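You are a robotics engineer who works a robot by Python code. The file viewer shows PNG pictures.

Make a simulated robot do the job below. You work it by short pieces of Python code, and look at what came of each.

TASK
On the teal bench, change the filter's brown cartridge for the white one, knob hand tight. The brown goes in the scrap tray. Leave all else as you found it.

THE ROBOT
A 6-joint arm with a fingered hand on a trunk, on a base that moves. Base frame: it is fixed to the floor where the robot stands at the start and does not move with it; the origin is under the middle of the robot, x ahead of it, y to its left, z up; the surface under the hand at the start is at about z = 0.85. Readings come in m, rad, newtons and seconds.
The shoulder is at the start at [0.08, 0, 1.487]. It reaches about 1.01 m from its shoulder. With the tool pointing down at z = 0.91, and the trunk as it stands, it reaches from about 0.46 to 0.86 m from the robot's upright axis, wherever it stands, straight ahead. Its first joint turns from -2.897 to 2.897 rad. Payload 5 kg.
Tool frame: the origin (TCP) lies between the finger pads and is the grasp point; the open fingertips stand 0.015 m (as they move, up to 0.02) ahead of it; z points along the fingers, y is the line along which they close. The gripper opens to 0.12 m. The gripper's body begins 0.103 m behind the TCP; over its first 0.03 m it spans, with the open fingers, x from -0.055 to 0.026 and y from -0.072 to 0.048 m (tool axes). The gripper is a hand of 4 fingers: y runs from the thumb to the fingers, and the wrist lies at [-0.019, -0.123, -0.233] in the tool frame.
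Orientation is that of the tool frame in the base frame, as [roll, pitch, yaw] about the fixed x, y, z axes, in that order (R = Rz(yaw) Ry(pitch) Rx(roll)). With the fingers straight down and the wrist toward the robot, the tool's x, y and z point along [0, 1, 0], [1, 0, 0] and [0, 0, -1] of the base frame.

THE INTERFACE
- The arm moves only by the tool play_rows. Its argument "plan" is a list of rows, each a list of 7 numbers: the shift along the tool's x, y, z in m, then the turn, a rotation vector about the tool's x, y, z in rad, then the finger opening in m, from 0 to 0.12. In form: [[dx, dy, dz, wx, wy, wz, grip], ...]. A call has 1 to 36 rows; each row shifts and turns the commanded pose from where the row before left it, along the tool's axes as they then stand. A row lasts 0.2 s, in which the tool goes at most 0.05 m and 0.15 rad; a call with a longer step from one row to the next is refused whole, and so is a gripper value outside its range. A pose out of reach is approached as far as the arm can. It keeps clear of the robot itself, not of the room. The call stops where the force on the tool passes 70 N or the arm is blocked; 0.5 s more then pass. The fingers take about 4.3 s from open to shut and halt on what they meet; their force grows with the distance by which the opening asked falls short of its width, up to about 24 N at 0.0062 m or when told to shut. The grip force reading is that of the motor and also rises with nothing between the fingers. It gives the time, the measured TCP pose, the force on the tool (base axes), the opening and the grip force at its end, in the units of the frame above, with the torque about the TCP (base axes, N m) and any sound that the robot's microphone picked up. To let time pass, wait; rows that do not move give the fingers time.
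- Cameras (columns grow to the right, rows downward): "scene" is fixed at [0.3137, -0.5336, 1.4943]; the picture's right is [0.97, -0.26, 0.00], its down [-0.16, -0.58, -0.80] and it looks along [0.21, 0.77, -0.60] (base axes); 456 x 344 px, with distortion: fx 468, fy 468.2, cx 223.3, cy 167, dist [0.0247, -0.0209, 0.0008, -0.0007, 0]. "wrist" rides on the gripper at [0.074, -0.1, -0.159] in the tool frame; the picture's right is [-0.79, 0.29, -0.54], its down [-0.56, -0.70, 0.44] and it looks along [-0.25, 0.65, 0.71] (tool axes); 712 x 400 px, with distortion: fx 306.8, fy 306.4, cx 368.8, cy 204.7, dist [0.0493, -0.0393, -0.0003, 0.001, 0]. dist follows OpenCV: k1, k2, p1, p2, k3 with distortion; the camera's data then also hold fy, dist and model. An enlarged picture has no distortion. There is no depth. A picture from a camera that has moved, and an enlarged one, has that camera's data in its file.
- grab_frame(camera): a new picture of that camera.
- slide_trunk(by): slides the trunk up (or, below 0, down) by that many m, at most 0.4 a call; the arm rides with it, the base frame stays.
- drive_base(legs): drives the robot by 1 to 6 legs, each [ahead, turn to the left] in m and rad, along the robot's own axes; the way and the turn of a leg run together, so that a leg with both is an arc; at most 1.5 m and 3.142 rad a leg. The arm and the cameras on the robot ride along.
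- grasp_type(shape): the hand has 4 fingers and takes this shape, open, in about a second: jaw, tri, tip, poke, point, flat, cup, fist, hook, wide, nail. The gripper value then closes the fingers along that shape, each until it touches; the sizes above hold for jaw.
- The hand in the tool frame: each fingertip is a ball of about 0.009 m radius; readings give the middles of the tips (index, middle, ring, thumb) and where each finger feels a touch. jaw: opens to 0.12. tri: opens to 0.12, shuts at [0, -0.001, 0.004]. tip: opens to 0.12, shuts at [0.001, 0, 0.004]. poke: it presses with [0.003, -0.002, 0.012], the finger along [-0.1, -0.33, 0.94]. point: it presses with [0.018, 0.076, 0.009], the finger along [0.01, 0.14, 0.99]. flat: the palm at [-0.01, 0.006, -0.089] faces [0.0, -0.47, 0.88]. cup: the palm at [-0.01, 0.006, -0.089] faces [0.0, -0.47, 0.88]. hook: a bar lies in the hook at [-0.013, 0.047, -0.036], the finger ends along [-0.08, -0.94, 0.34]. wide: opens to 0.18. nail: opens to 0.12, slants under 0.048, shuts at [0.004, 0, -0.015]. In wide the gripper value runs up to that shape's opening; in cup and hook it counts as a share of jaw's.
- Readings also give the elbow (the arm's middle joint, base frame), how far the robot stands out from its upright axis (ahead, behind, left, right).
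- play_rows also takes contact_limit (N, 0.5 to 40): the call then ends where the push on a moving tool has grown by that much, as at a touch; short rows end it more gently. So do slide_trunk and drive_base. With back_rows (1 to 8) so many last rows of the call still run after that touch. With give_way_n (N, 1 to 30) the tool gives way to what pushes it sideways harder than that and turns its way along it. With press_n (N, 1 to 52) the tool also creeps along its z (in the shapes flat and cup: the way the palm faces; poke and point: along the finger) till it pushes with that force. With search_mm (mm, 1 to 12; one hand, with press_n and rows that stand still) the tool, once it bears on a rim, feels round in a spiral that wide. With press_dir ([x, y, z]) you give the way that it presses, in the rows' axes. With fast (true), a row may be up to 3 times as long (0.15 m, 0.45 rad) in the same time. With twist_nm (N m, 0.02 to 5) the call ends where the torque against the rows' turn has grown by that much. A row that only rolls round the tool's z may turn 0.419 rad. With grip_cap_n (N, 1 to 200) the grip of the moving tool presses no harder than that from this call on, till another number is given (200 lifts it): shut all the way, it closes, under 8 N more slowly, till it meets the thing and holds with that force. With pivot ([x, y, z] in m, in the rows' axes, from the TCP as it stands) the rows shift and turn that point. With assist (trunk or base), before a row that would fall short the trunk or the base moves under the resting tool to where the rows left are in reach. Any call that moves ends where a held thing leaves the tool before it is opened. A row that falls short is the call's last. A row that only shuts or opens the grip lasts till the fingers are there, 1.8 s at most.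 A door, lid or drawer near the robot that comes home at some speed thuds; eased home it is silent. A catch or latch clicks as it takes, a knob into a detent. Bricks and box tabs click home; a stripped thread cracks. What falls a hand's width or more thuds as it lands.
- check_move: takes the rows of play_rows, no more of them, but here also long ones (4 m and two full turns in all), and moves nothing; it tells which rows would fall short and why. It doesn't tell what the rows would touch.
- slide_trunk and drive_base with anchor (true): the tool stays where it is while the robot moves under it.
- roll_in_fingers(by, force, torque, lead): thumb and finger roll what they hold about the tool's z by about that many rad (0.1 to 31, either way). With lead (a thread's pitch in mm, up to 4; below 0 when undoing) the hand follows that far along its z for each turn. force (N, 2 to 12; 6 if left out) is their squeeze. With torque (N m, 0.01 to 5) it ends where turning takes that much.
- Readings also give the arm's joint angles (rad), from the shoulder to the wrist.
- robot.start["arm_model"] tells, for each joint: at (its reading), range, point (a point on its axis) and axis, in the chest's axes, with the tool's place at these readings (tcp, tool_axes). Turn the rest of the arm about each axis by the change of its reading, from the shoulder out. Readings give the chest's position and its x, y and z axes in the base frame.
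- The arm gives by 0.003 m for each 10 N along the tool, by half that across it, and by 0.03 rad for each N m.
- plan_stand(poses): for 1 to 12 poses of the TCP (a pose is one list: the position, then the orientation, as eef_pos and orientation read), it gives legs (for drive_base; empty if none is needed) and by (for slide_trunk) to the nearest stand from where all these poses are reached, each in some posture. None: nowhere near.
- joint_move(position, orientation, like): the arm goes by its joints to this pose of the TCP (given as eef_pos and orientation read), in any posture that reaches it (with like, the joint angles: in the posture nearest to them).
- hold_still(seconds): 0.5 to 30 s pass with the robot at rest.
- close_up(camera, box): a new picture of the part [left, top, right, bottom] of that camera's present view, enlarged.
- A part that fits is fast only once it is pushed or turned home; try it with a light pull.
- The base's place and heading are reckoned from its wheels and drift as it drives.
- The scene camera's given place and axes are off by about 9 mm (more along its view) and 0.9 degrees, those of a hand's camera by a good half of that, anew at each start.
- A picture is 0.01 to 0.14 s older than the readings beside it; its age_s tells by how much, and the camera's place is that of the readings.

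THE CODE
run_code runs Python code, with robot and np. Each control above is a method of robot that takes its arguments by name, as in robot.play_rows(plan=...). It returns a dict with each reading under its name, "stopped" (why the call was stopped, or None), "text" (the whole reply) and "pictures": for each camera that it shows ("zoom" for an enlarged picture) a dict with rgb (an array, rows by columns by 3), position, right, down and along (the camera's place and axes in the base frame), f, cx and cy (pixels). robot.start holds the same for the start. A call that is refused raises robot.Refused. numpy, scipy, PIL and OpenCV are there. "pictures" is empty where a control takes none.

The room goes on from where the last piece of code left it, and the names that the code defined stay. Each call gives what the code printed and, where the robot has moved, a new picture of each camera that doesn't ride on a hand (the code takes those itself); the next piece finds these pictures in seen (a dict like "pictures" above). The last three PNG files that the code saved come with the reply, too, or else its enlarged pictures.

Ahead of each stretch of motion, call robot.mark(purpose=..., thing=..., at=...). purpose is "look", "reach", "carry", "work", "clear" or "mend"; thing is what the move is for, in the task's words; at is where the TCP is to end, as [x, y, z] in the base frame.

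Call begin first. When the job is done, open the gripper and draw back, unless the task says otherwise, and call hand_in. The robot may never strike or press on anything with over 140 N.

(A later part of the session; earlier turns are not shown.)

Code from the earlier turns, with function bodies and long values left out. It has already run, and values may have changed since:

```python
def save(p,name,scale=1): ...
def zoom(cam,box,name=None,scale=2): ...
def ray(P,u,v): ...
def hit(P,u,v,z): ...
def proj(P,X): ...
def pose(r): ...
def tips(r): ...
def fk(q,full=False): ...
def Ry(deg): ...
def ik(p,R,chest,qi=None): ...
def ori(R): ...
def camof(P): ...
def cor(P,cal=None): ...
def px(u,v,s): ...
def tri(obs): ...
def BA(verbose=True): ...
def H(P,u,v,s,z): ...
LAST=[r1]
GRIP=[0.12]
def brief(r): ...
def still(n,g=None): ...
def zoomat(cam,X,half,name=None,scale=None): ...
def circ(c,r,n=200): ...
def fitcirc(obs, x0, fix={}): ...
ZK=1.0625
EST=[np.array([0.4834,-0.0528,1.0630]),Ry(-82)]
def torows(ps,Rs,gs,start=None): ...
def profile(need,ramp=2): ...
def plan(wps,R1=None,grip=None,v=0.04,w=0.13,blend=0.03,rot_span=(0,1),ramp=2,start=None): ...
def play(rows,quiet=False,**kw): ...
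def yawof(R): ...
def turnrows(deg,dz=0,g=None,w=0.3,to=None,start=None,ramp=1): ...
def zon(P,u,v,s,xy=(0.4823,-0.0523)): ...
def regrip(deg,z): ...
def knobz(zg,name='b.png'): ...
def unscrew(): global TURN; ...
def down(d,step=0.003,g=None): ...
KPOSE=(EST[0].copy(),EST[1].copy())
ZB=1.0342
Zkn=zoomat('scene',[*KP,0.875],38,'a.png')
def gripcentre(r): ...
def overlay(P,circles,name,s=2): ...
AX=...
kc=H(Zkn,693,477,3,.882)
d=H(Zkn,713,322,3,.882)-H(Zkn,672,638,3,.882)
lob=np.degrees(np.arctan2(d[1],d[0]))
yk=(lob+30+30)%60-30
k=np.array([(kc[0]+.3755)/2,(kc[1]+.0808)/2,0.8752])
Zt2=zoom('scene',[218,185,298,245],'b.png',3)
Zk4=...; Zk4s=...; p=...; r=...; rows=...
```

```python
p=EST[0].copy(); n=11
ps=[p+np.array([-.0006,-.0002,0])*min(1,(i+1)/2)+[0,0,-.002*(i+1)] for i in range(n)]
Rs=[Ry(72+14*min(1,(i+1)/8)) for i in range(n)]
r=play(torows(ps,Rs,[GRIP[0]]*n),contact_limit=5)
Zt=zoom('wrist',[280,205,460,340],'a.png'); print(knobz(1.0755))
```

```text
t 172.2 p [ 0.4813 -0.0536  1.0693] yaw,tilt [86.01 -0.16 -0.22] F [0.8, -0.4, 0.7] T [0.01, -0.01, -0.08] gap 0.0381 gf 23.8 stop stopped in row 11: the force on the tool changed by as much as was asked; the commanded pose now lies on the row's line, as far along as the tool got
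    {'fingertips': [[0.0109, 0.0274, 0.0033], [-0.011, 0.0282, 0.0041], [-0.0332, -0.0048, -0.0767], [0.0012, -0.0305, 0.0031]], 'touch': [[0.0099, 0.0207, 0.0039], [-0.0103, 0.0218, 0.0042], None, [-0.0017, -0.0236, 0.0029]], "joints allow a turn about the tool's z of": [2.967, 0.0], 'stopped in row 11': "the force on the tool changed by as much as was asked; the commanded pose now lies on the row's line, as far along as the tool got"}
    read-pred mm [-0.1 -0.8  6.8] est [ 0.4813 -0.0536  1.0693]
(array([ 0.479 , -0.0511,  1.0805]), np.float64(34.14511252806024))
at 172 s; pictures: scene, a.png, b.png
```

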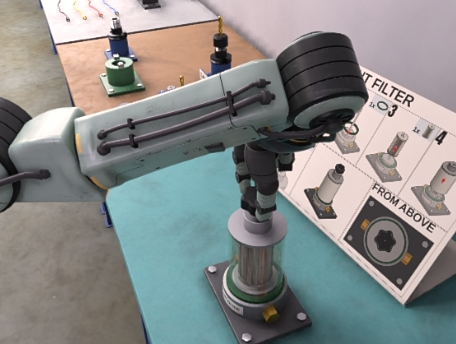

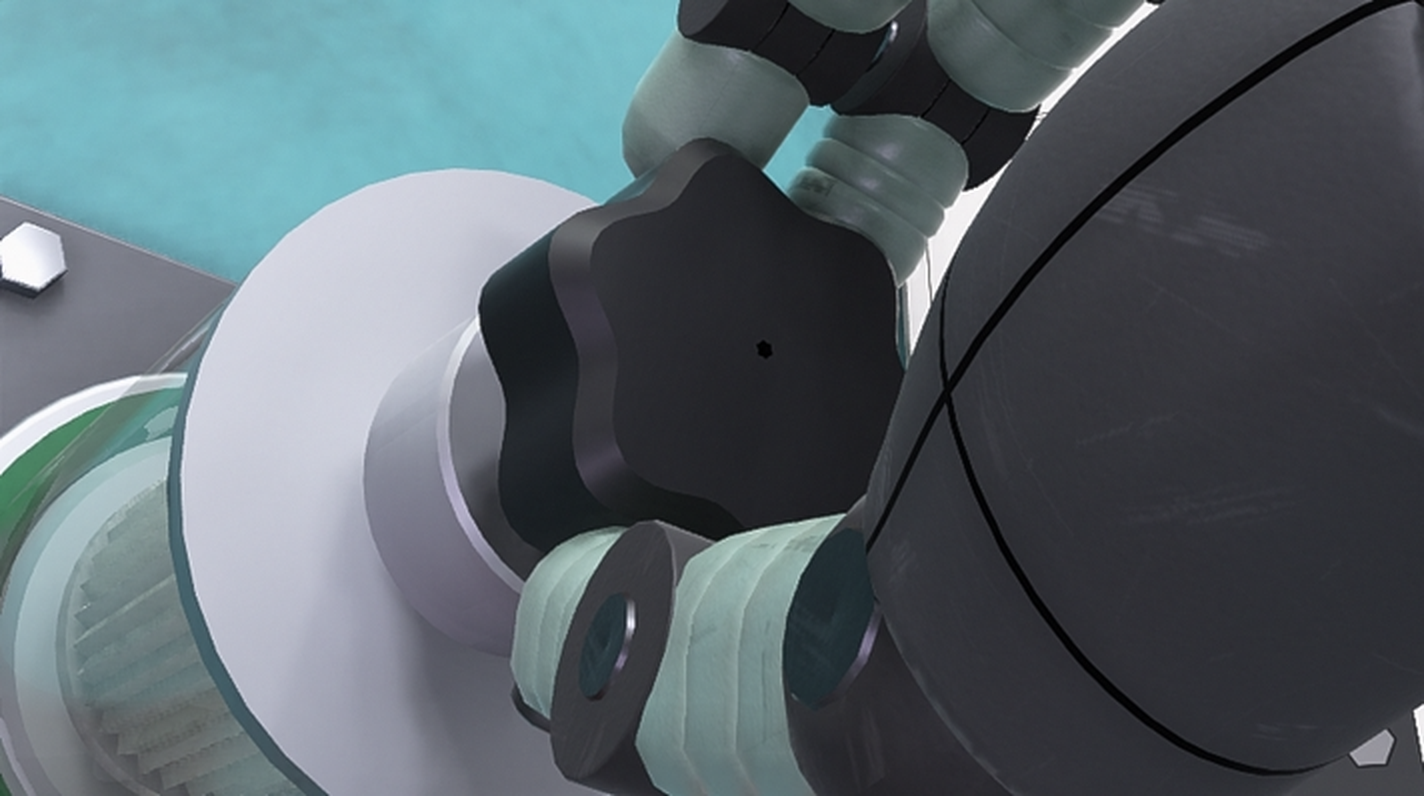

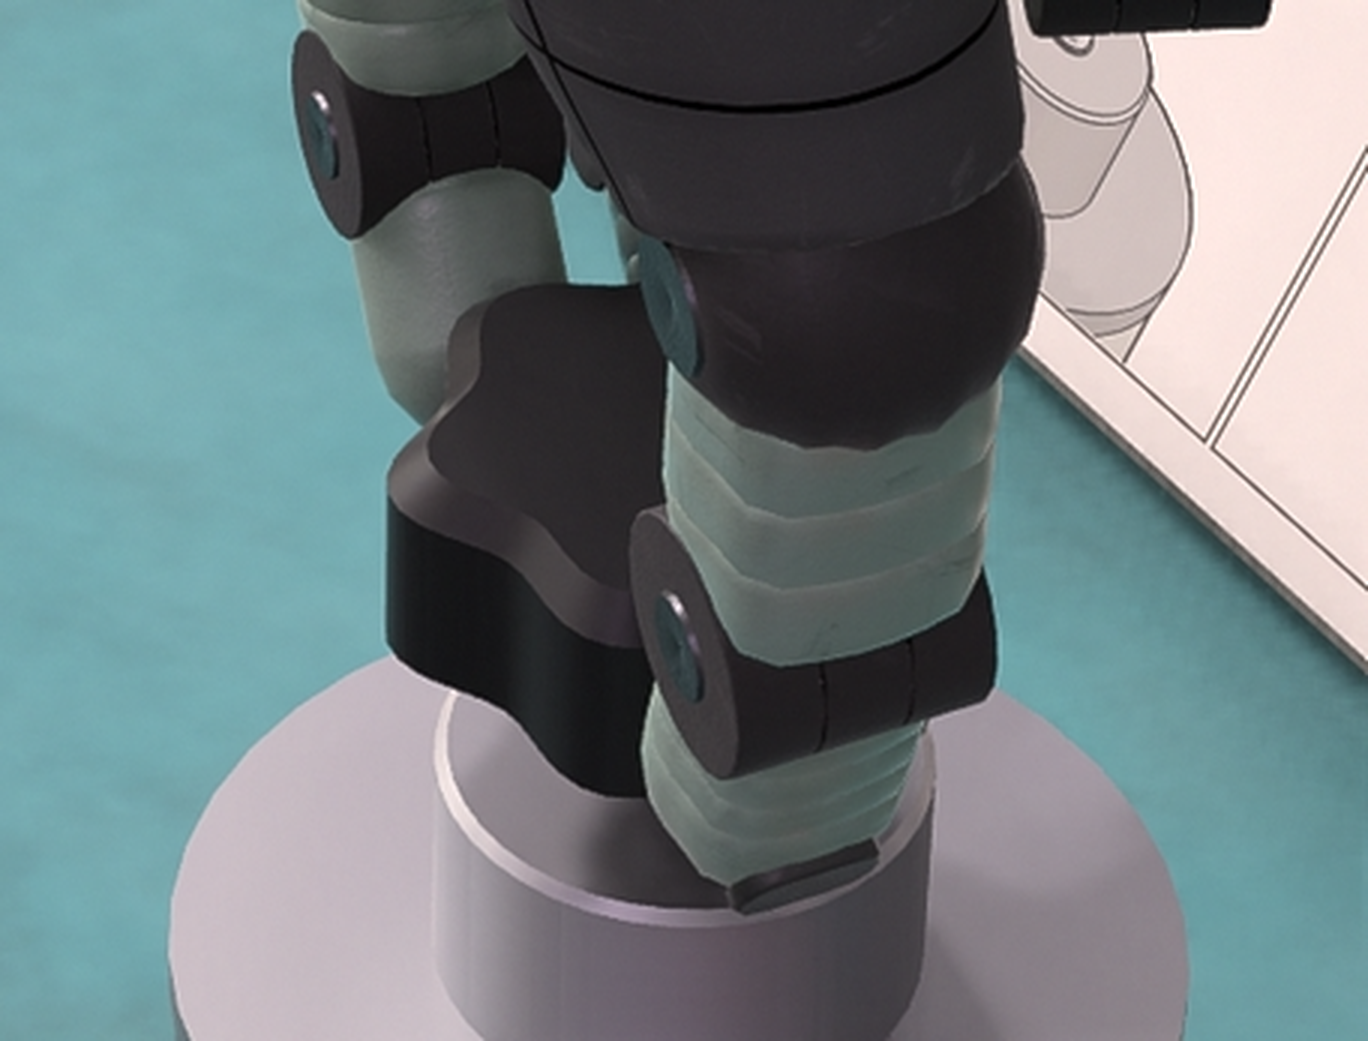

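```python
robot.mark(purpose='work',thing='knob',at=[*AX,ZK])
rows=turnrows(-87-yawof(EST[1]),dz=-0.0008,to=EST[0][:2]+[.0013,.0012],w=.25)
rows[0][2]+=0.0012
y0=yawof(EST[1]); r=play(rows+still(3),twist_nm=0.3); TIN=y0-yawof(EST[1])
Zt=zoom('wrist',[280,205,460,340],'a.png'); print(TIN,knobz(1.0745))
```

```text
t 175.7 p [ 0.4827 -0.0535  1.0691] yaw,tilt [-87.31  -0.42  -0.36] F [0.5, -1.6, 2.1] T [-0.03, 0.01, 0.01] gap 0.0369 gf 24.1 stop None
    {'mean force': [-0.5, -1.82, 2.39], 'fingertips': [[0.0104, 0.0269, 0.0056], [-0.0117, 0.0281, 0.0046], [-0.0332, -0.0048, -0.0767], [-0.001, -0.0294, 0.0028]], 'touch': [[0.0077, 0.0211, 0.0045], [-0.0108, 0.0219, 0.0032], None, [-0.0021, -0.0239, 0.0024]], "joints allow a turn about the tool's z of": [0.0, -3.142]}
    read-pred mm [ 0.1 -0.9  1.2] est [ 0.4826 -0.0527  1.0677]
173.25786850776433 (array([ 0.4793, -0.0512,  1.0808]), np.float64(31.548047961574987))
at 176 s; pictures: scene, a.png, b.png
```

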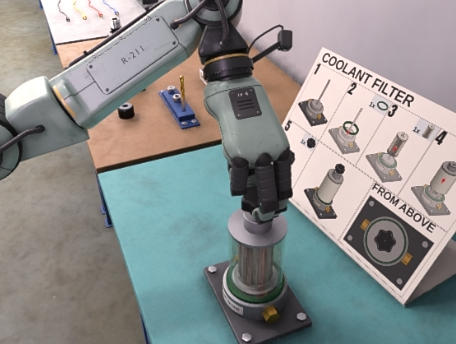

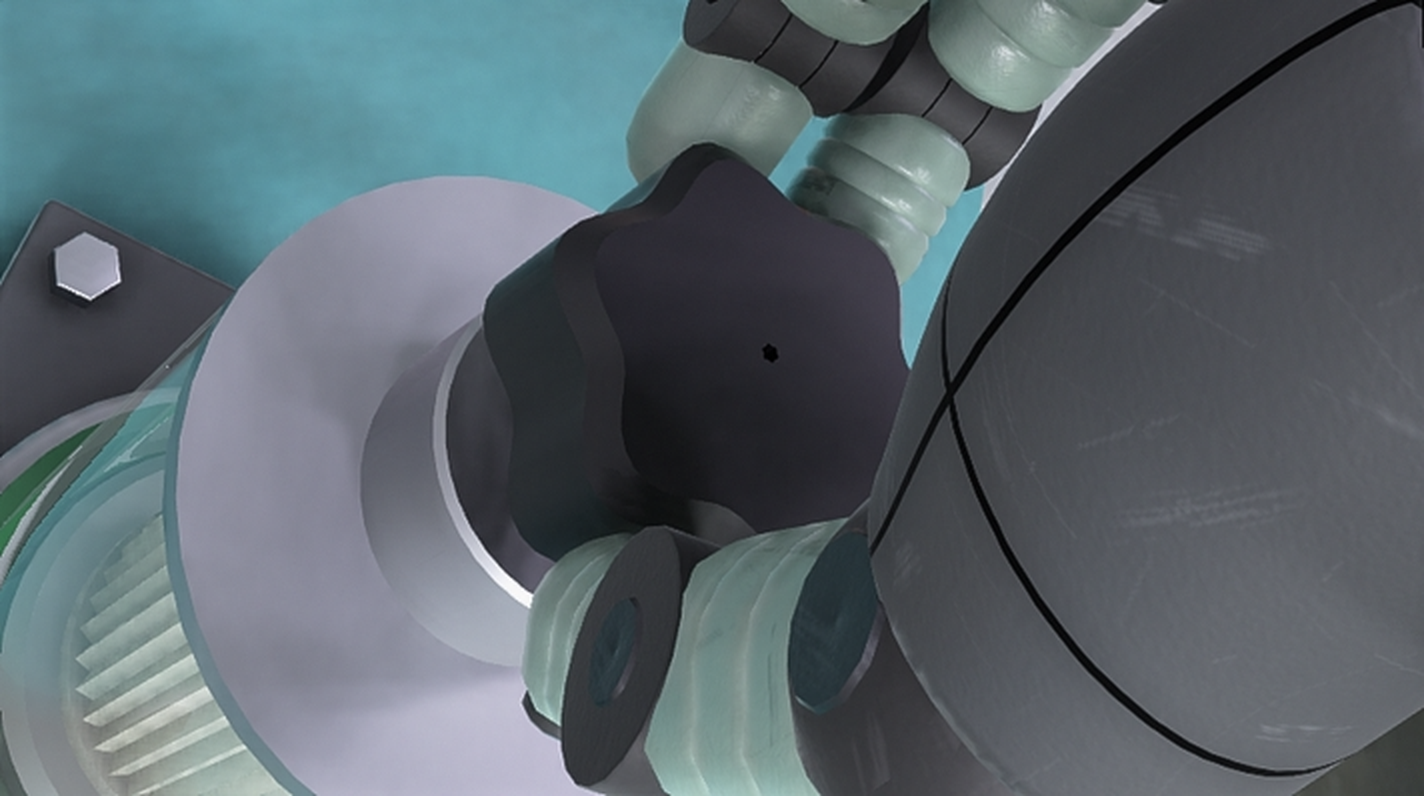

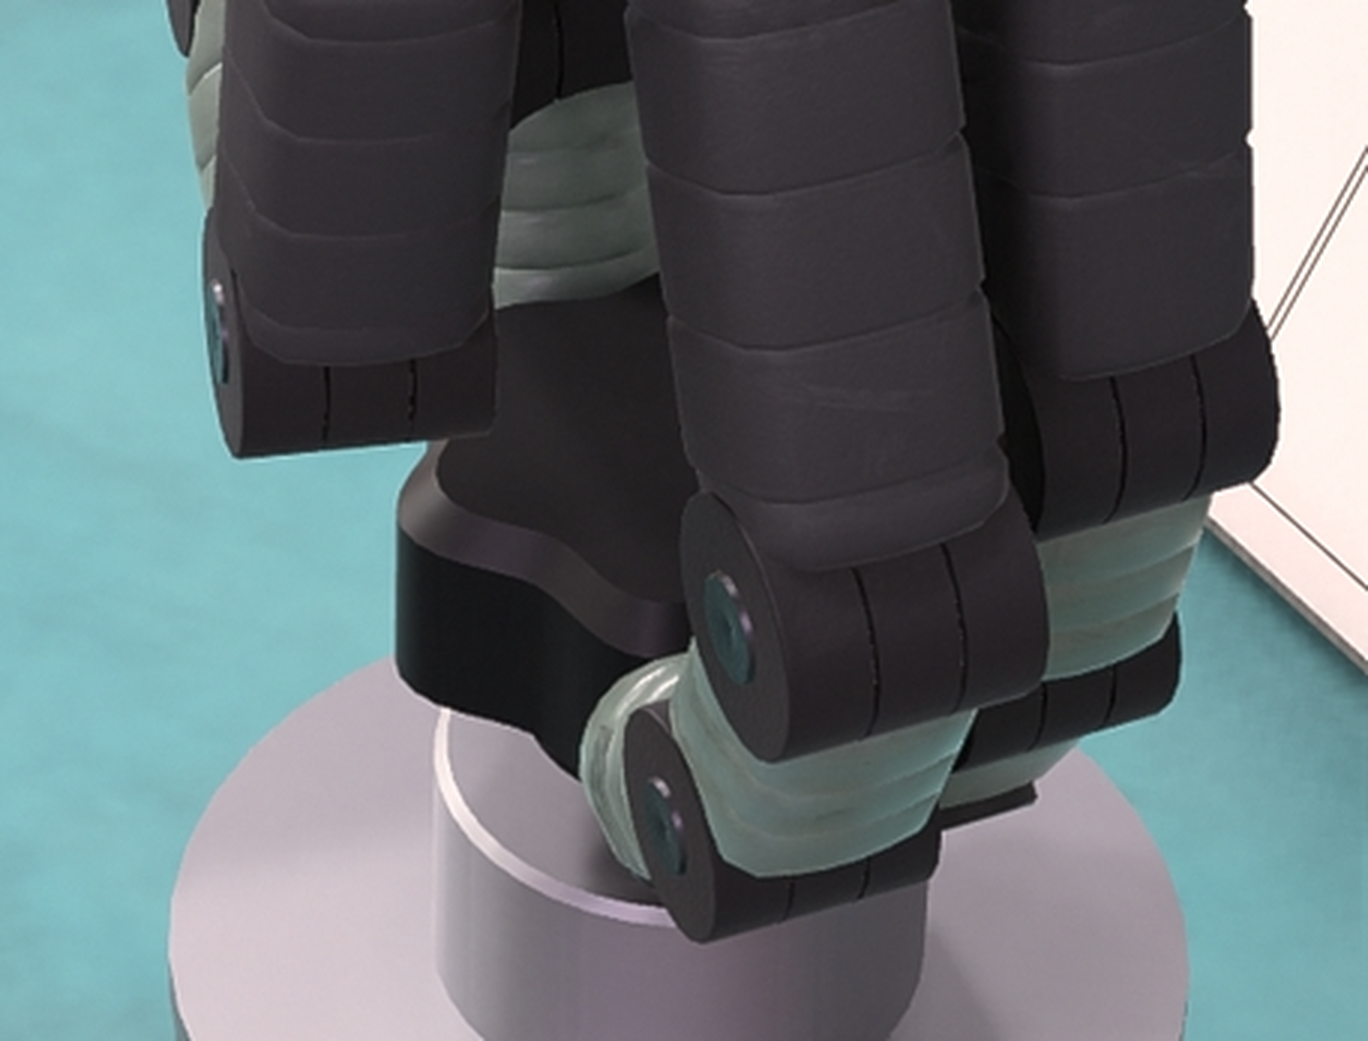

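```python
V=-85.0; KZ=1.0743
def screw(tw=0.25,maxdeg=999):
    global V,KZ,TIN
    y0=min(89.5,(V-44)%60+44)
    rows=still(1,0.058)+turnrows(y0-yawof(EST[1]),dz=KZ-0.0066-EST[0][2],g=0.058,w=.4,to=AX+[0,-.0005])+still(1,0.03)
    r=play(rows,quiet=True)
    if r['stopped'] or r['finger_gap']<.032: brief(r); return False
    kz,dk=knobz(KZ); print('grip at',round(y0),'expected',round(KZ,4),'seen',kz,round(dk))
    if dk<23: KZ=kz[2]
    y1=yawof(EST[1]); a=max(-87.5-y1,-maxdeg)
    r=play(turnrows(a,dz=a/360*.0015-.0003,to=EST[0][:2]+np.array([.0005,.0008])*a/-177,w=.33)+still(2),quiet=True,twist_nm=tw)
    a=yawof(EST[1])-y1; V+=a; TIN-=a; KZ+=a/360*.0015
    print('  turned',round(a),'total',round(TIN),r['eef_pos'],r.get('mean force'),r['wrist_torque'],r['stopped'],r.get('sound'))
    return r['stopped'] is None
for i in range(3):
    if not screw(): break
```

```text
grip at 90 expected 1.0743 seen [ 0.4823 -0.0523  1.0742] 13
  turned -177 total 350 [0.481, -0.0518, 1.0652] [-2.31, -1.66, 0.33] [-0.08, 0.03, 0.0] None None
grip at 90 expected 1.0735 seen [ 0.4823 -0.0523  1.0735] 13
  turned -177 total 527 [0.4835, -0.054, 1.0658] [-5.07, -2.72, 0.88] [-0.04, 0.05, 0.05] None None
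grip at 90 expected 1.0728 seen [ 0.4823 -0.0523  1.0728] 13
  turned -177 total 704 [0.4816, -0.0524, 1.0644] [-4.86, -2.04, 0.44] [-0.02, -0.01, 0.02] None None
at 200 s; pictures: scene, b.png
```

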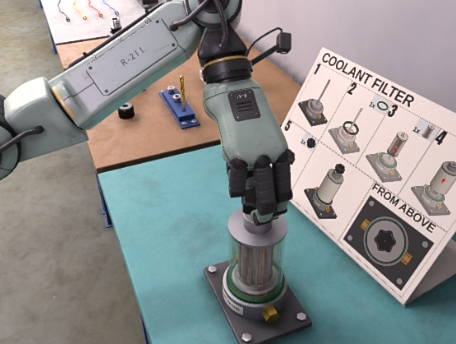

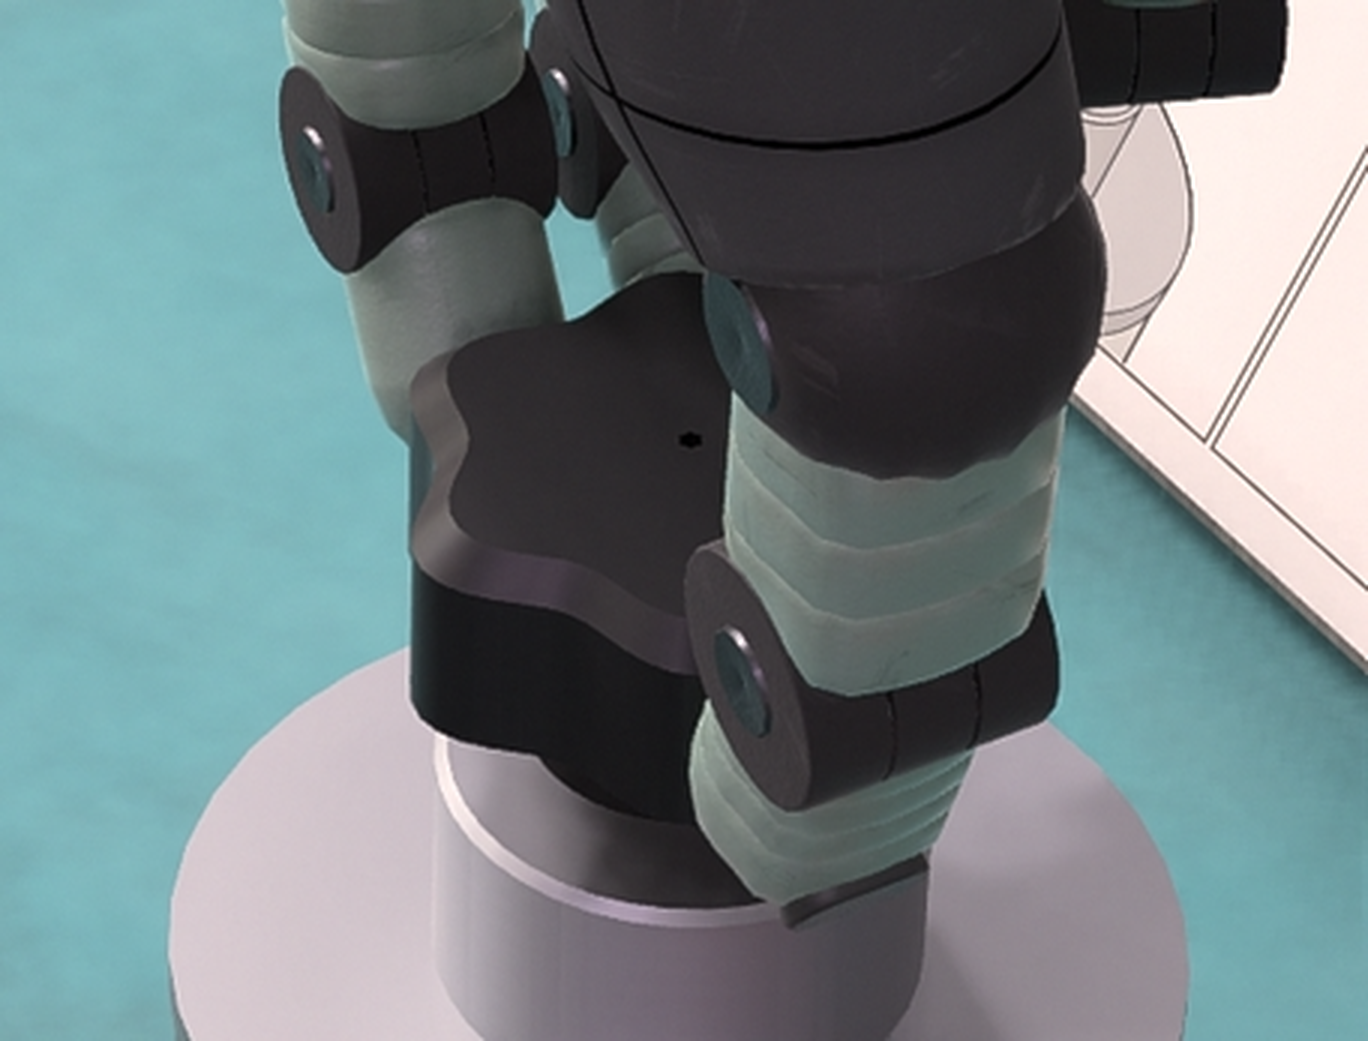

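```python
def screw(tw=0.25,maxdeg=999,lo=42,w=.33):
    global V,KZ,TIN
    y0=min(89.5,(V-lo)%60+lo)
    rows=still(1,0.058)+turnrows(y0-yawof(EST[1]),dz=KZ-0.0066-EST[0][2],g=0.058,w=.4,to=AX+[-.0003,-.0005])+still(1,0.03)
    r=play(rows,quiet=True)
    if r['stopped'] or r['finger_gap']<.032: brief(r); return False
    kz,dk=knobz(KZ); print('grip at',round(y0),'expected',round(KZ,4),'seen',kz,round(dk))
    if dk<20 and y0>80: KZ=kz[2]
    y1=yawof(EST[1]); a=max(-88.5-y1,-maxdeg)
    r=play(turnrows(a,dz=a/360*.0015-.0002,to=EST[0][:2]+np.array([-.0002,.0004])*a/-177,w=w)+still(2),quiet=True,twist_nm=tw)
    a=yawof(EST[1])-y1; V+=a; TIN-=a; KZ+=a/360*.0015
    print('  turned',round(a),'total',round(TIN),r['eef_pos'],r.get('mean force'),r['wrist_torque'],r['stopped'],r.get('sound'))
    return r['stopped'] is None
for i in range(4):
    if not screw(): break
print(KZ,V%60)
```

```text
grip at 44 expected 1.072 seen [ 0.4823 -0.0523  1.072 ] 18
  turned -133 total 837 [0.4841, -0.0545, 1.0656] [1.03, -2.07, 0.05] [0.0, 0.0, 0.02] None None
grip at 90 expected 1.0715 seen [ 0.4823 -0.0523  1.0715] 13
  turned -178 total 1015 [0.4815, -0.0523, 1.0634] [-2.08, 0.57, 0.23] [0.0, 0.01, 0.06] None None
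grip at 90 expected 1.0707 seen [ 0.4823 -0.0523  1.0707] 14
  turned -178 total 1193 [0.4821, -0.0526, 1.0619] [-3.09, 0.87, 0.09] [-0.08, 0.02, 0.04] None None
grip at 90 expected 1.07 seen [ 0.4823 -0.0523  1.07  ] 13
  turned -178 total 1371 [0.483, -0.0525, 1.0628] [-0.37, 2.15, 0.17] [0.13, -0.01, 0.02] None None
1.0692362379263953 37.33122352605824
at 232 s; pictures: scene, b.png
```

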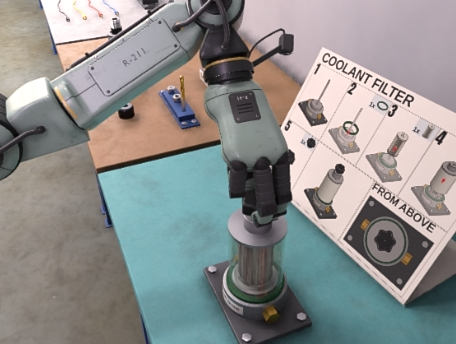

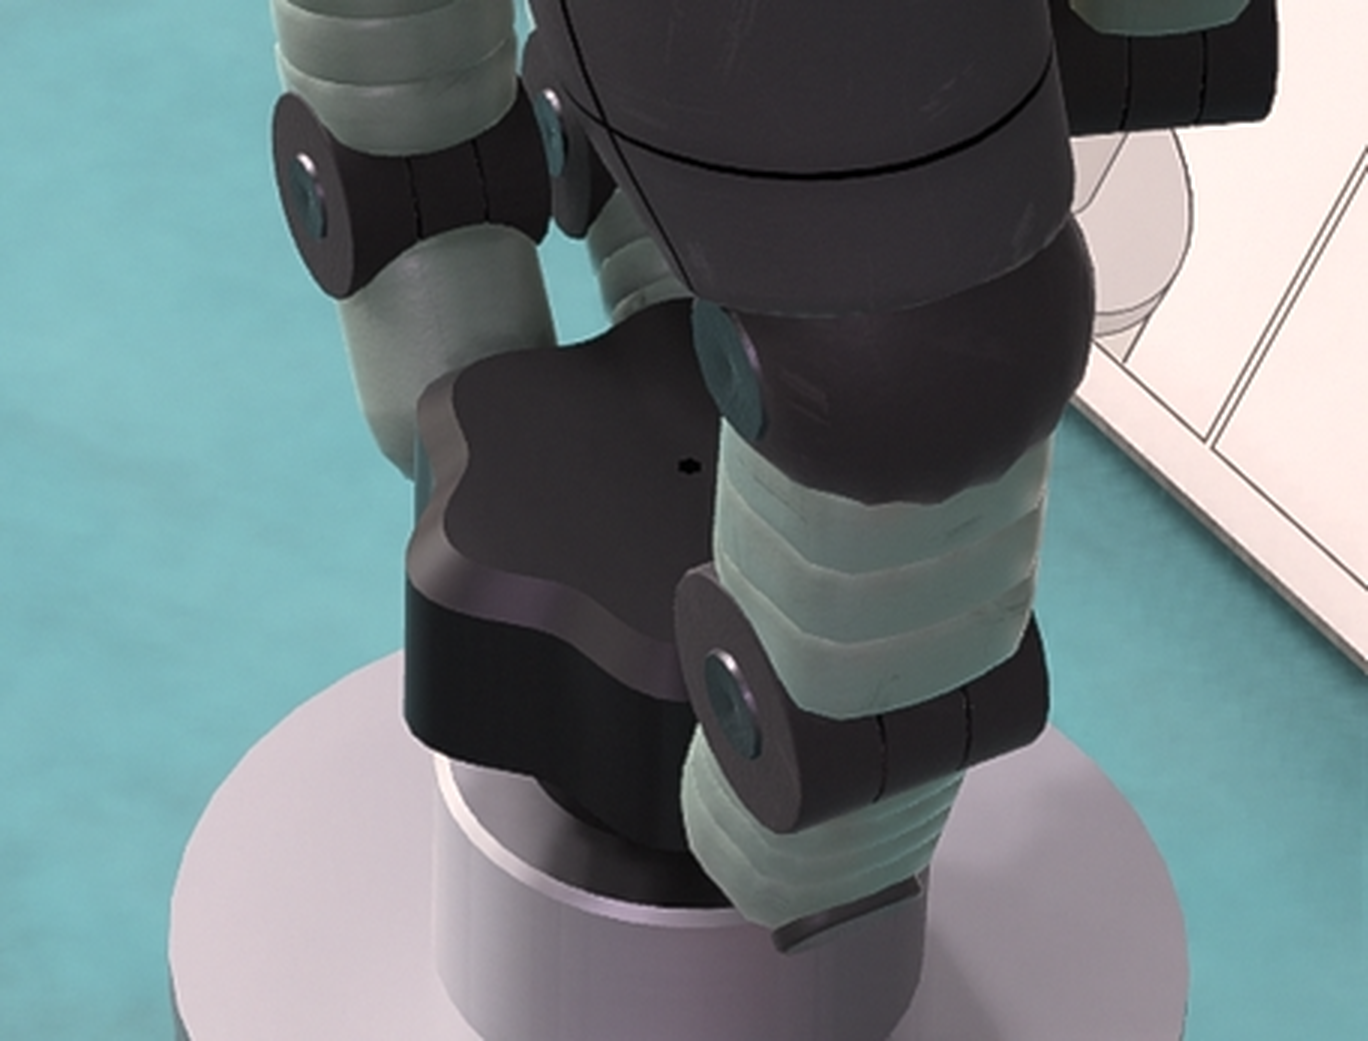

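```python
screw(tw=0.35,maxdeg=115,lo=20,w=.07)
brief(LAST[0]); print(LAST[0]['text'])
Zt=zoom('wrist',[280,205,460,340],'a.png'); print(knobz(1.069))
```

```text
grip at 37 expected 1.0692 seen [ 0.4823 -0.0523  1.0693] 20
  turned -115 total 1486 [0.4815, -0.0528, 1.0624] [-1.89, 1.88, -0.29] [0.02, 0.05, 0.15] None None
t 242.8 p [ 0.4815 -0.0528  1.0624] yaw,tilt [-77.51  -0.11  -0.48] F [-2.1, 2.3, -0.6] T [0.02, 0.05, 0.15] gap 0.0376 gf 23.9 stop None
    {'mean force': [-1.89, 1.88, -0.29], 'fingertips': [[0.0109, 0.0277, 0.0035], [-0.0119, 0.0275, 0.0047], [-0.0348, -0.0067, -0.0782], [-0.0011, -0.0299, 0.0029]], 'touch': [[0.009, 0.0222, 0.0044], [-0.0075, 0.0228, 0.0041], None, [-0.0021, -0.0227, 0.0025]], "joints allow a turn about the tool's z of": [0.175, -2.967]}
t: 242.8
eef_pos: [0.4815, -0.0528, 1.0624]
orientation: [3.133, 0.0, 0.218]
ft_force: [-2.1, 2.3, -0.6]
mean force: [-1.89, 1.88, -0.29]
wrist_torque: [0.02, 0.05, 0.15]
finger_gap: 0.0376
grasp_force: 23.9
shape: tri
fingertips: [[0.0109, 0.0277, 0.0035], [-0.0119, 0.0275, 0.0047], [-0.0348, -0.0067, -0.0782], [-0.0011, -0.0299, 0.0029]]
touch: [[0.009, 0.0222, 0.0044], [-0.0075, 0.0228, 0.0041], -, [-0.0021, -0.0227, 0.0025]]
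joint angles: [-0.11, 0.567, 0.0, 1.51, -0.693, -1.906, 1.171]
elbow: [0.1222, 0.0288, 1.165]
joints allow a turn about the tool's z of: [0.175, -2.967]
trunk travel left (down, up): [-0.767, 0.073]
robot x, y, heading: [-0.2104, -0.0028, 0.001]
stands out: [0.754, 0.296, 0.338, 0.338]
chest position: [-0.2079, 0.0003, 1.4871]
chest axes: [[1.0, 0.0017, -0.0001], [-0.0017, 1.0, -0.0003], [0.0001, 0.0003, 1.0]]
(array([ 0.4823, -0.0523,  1.0688]), np.float64(14.143136474256456))
at 243 s; pictures: scene, a.png, b.png
```

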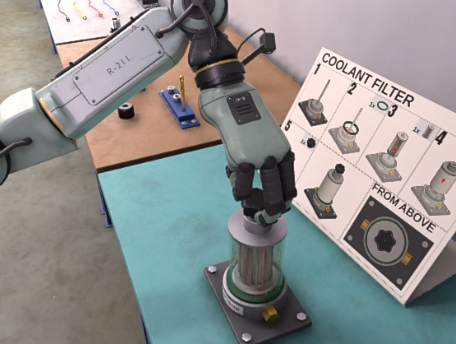

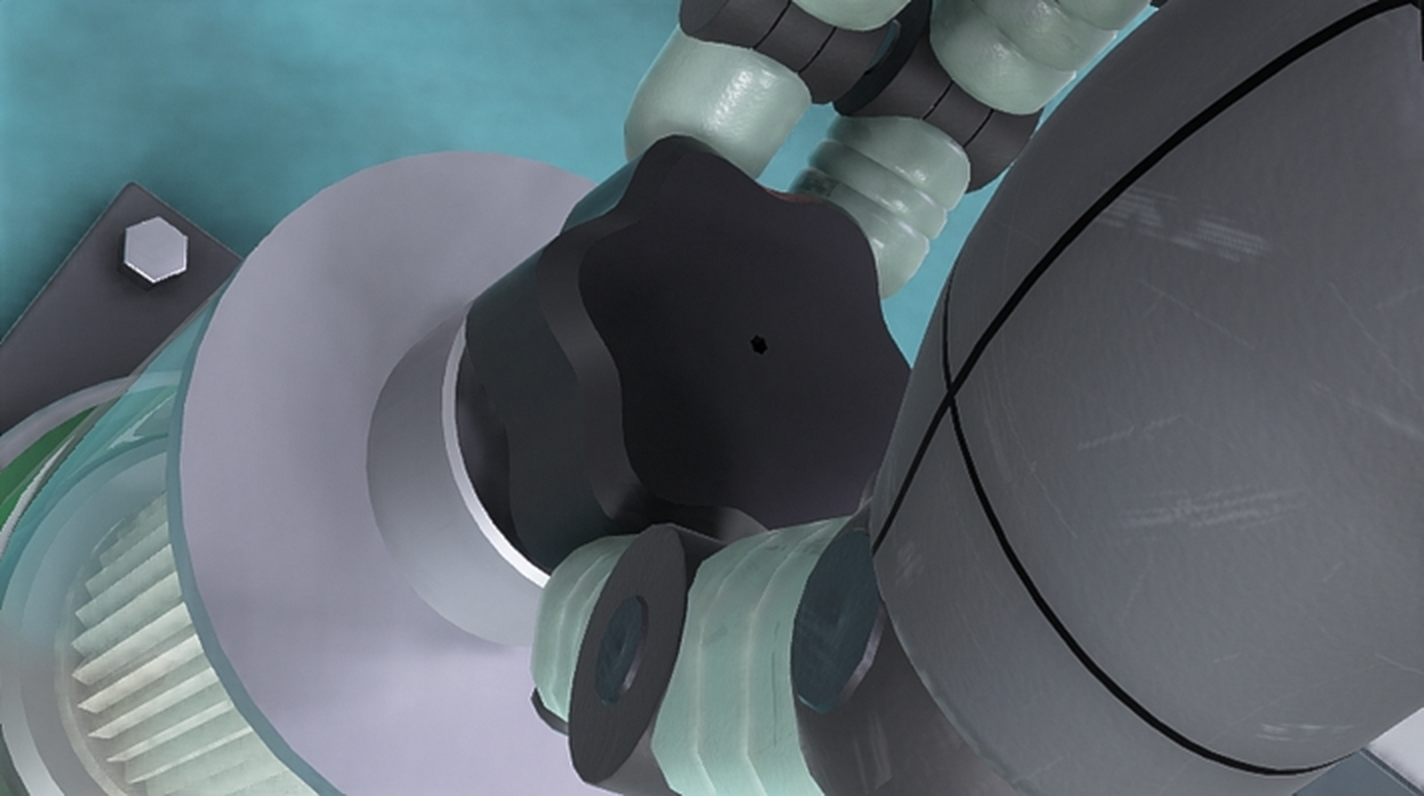

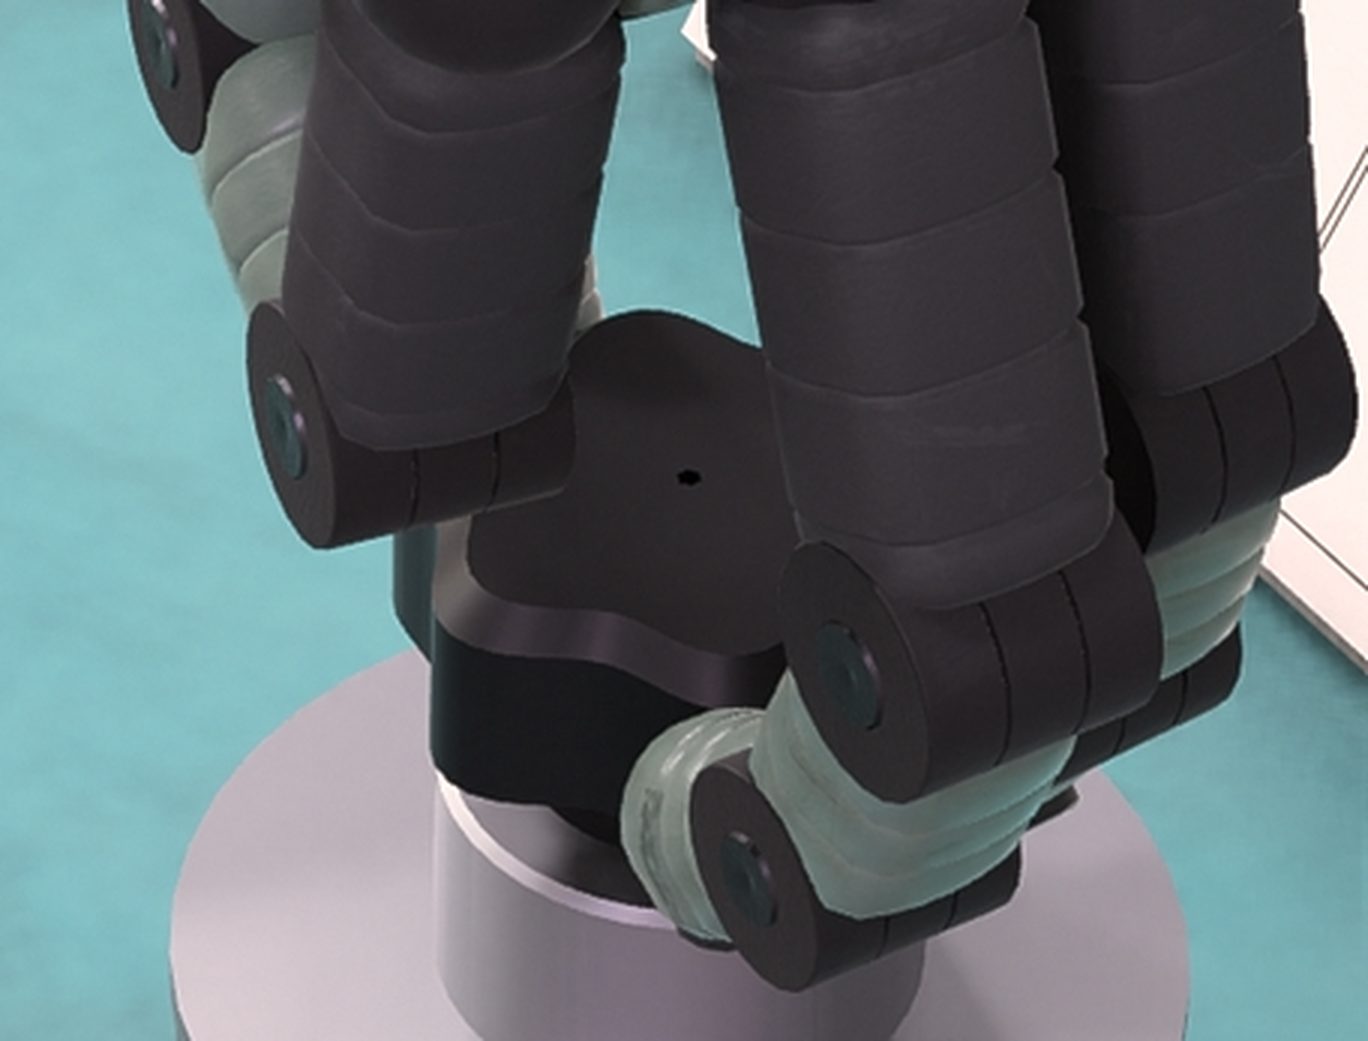

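```python
Zpre=zoom('scene',[218,170,298,230])
r=play(turnrows(-12,w=.04)+still(2),twist_nm=0.5)
Zt=zoom('wrist',[280,205,460,340],'a.png'); print(knobz(1.069))
```

```text
t 244.9 p [ 0.4814 -0.0528  1.0624] yaw,tilt [-89.37  -0.06  -0.21] F [-0.3, 2.5, 0.5] T [-0.04, -0.01, 0.25] gap 0.0377 gf 24.4 stop None
    {'mean force': [-0.59, 2.73, -0.22], 'fingertips': [[0.0109, 0.0277, 0.0035], [-0.0119, 0.0275, 0.0047], [-0.0348, -0.0067, -0.0782], [-0.0011, -0.0299, 0.0029]], 'touch': [[0.0088, 0.022, 0.0043], [-0.008, 0.0233, 0.0044], None, [-0.0017, -0.024, 0.0037]], "joints allow a turn about the tool's z of": [0.0, -3.142]}
    read-pred mm [-0.4  0.2  0.4] est [ 0.4816 -0.0533  1.0622]
(array([ 0.4791, -0.0512,  1.0625]), np.float64(37.472222456712586))
at 245 s; pictures: scene, a.png, b.png
```

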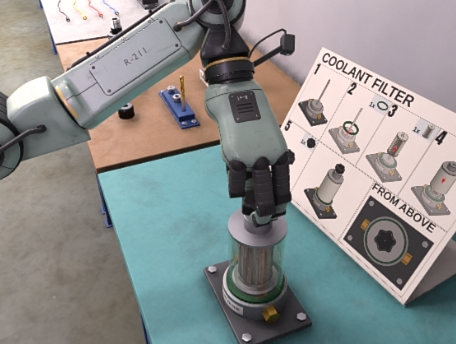

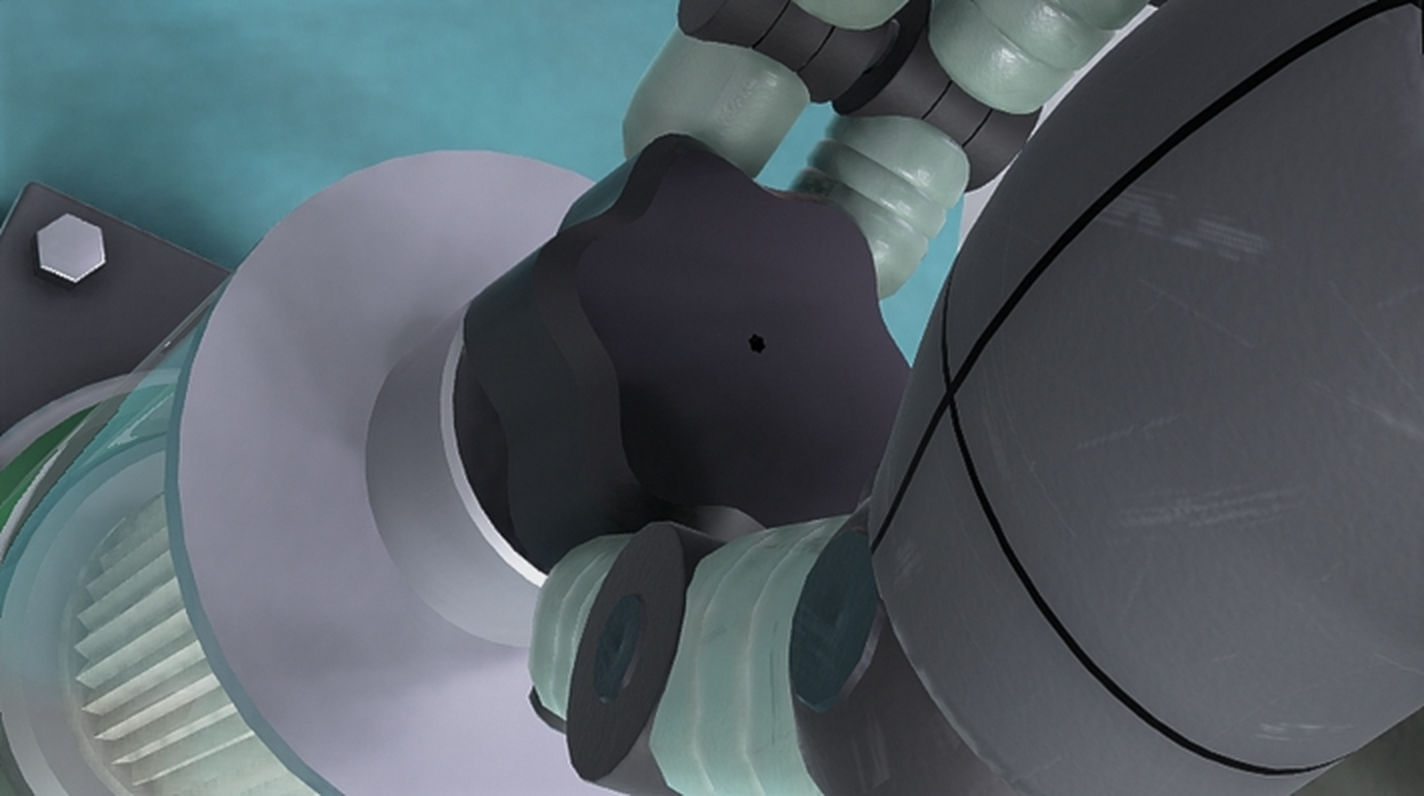

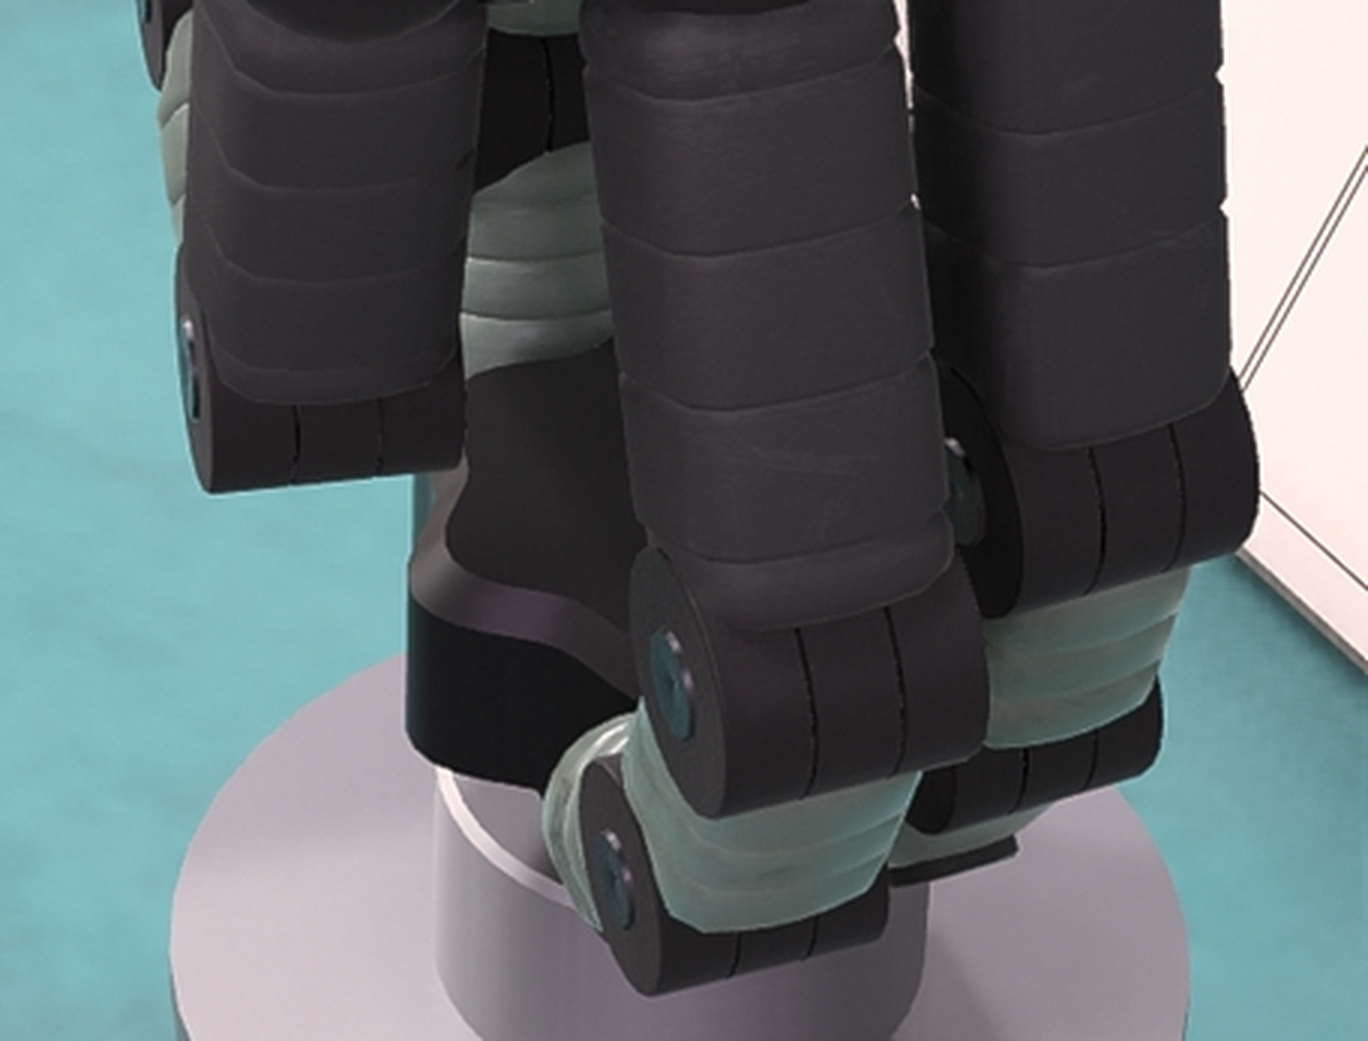

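```python
V=-81.0; TIN+=12; KZ=1.0688
screw(tw=0.6,maxdeg=110,lo=20,w=.05)
brief(LAST[0])
Zt=zoom('wrist',[280,205,460,340],'a.png'); print(knobz(1.069))
```

```text
grip at 39 expected 1.0688 seen [ 0.4824 -0.0523  1.0687] 20
Traceback (most recent call last):
  File "code51", line 3, in <module>
    screw(tw=0.6,maxdeg=110,lo=20,w=.05)
    ~~~~~^^^^^^^^^^^^^^^^^^^^^^^^^^^^^^^
  File "code48", line 11, in screw
    r=play(turnrows(a,dz=a/360*.0015-.0002,to=EST[0][:2]+np.array([-.0002,.0004])*a/-177,w=w)+still(2),quiet=True,twist_nm=tw)
  File "code15", line 30, in play
    r=robot.play_rows(plan=rows,**kw); LAST[0]=r; GRIP[0]=rows[-1][6]
Refused: the rows must be a list of 1 to 36 entries
at 249 s; pictures: scene, b.png
```

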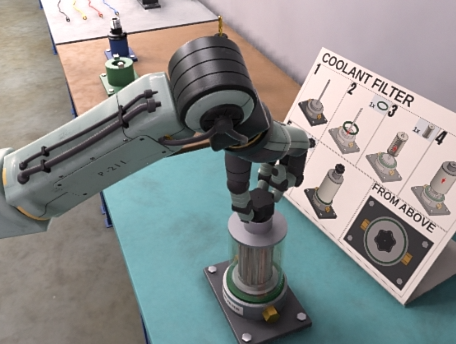

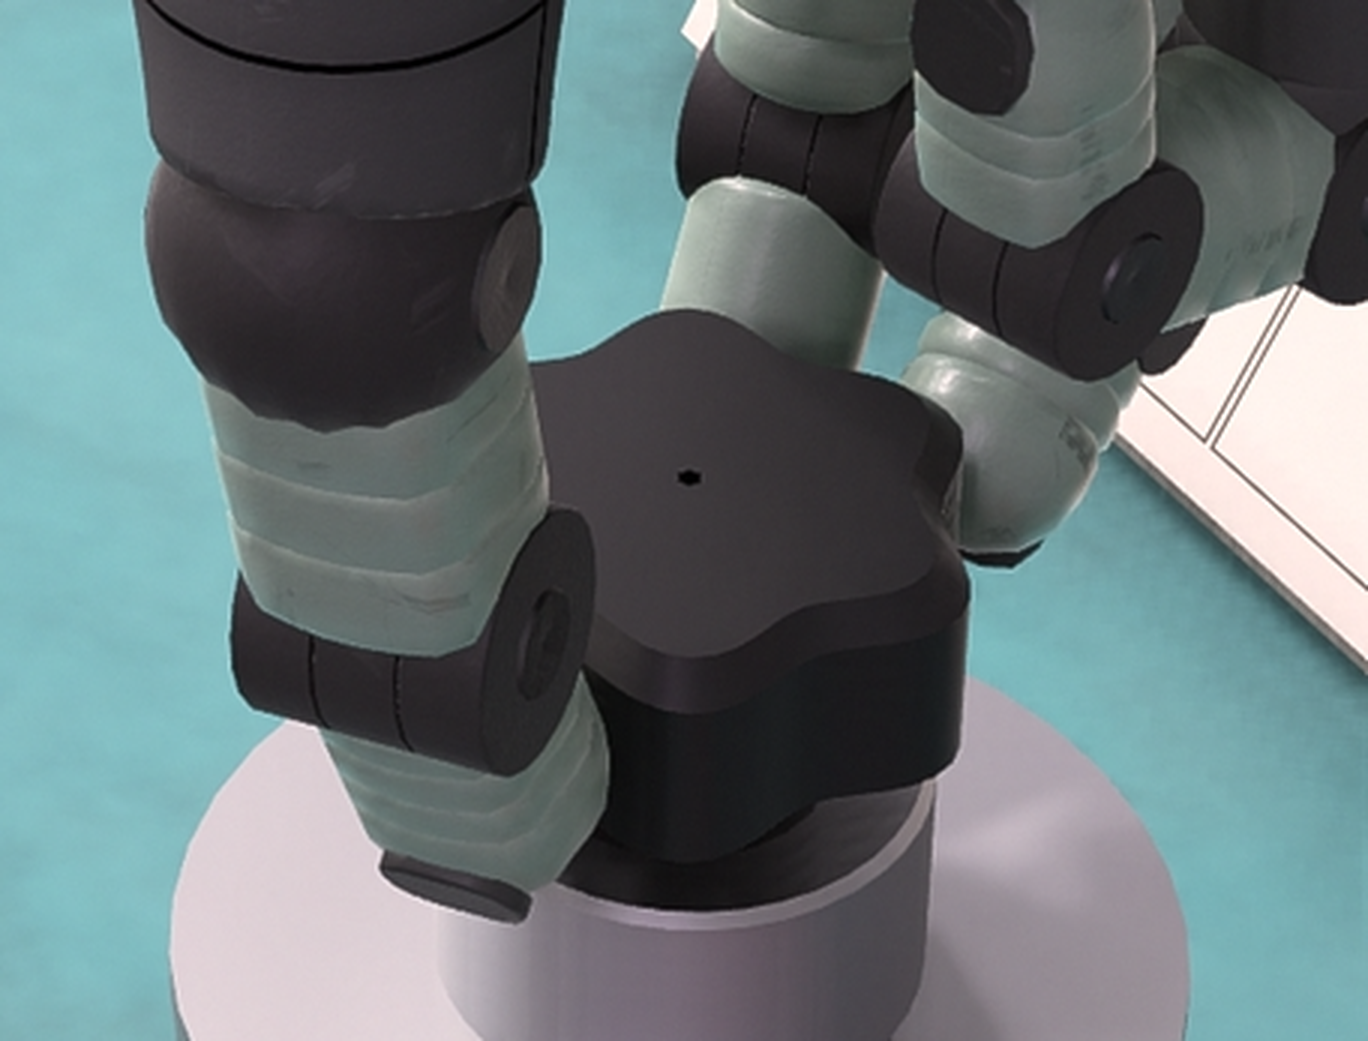

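```python
brief(LAST[0])
r=play(turnrows(-50,dz=-.0002,w=.05)+still(2),twist_nm=0.6)
Zt=zoom('wrist',[280,205,460,340],'a.png'); print(knobz(1.069))
```

```text
t 249.4 p [ 0.4813 -0.0554  1.0629] yaw,tilt [39.03  0.09 -0.22] F [-2.2, -2.2, -0.1] T [-0.04, 0.03, -0.03] gap 0.0408 gf 23.9 stop None
    {'fingertips': [[0.0109, 0.0277, 0.0035], [-0.0108, 0.0277, 0.0033], [-0.0321, -0.0084, -0.0726], [0.0005, -0.0297, 0.0026]], 'touch': [[0.009, 0.0219, 0.0041], [-0.01, 0.0223, 0.0041], None, [0.0002, -0.0235, 0.0024]], "joints allow a turn about the tool's z of": [2.269, -0.873]}
t 255.6 p [ 0.4824 -0.0518  1.0632] yaw,tilt [ 0.76 -0.21 -0.05] F [-1.0, -0.4, 0.7] T [0.01, -0.03, 0.5] gap 0.0381 gf 23.8 stop stopped in row 16: the torque grew by the amount asked; the commanded pose is now the measured one
    {'fingertips': [[0.0113, 0.027, 0.0041], [-0.0108, 0.0277, 0.0033], [-0.0335, -0.0044, -0.0783], [0.0012, -0.0303, 0.0021]], 'touch': [[0.0086, 0.0218, 0.0044], [-0.0076, 0.0234, 0.0036], None, [0.0014, -0.0223, 0.0031]], "joints allow a turn about the tool's z of": [1.571, -1.571], 'stopped in row 16': 'the torque grew by the amount asked; the commanded pose is now the measured one'}
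    read-pred mm [0.5 2.  1. ] est [ 0.4824 -0.0518  1.0632]
(array([ 0.4823, -0.0523,  1.0687]), np.float64(21.564378625614896))
at 256 s; pictures: scene, a.png, b.png
```

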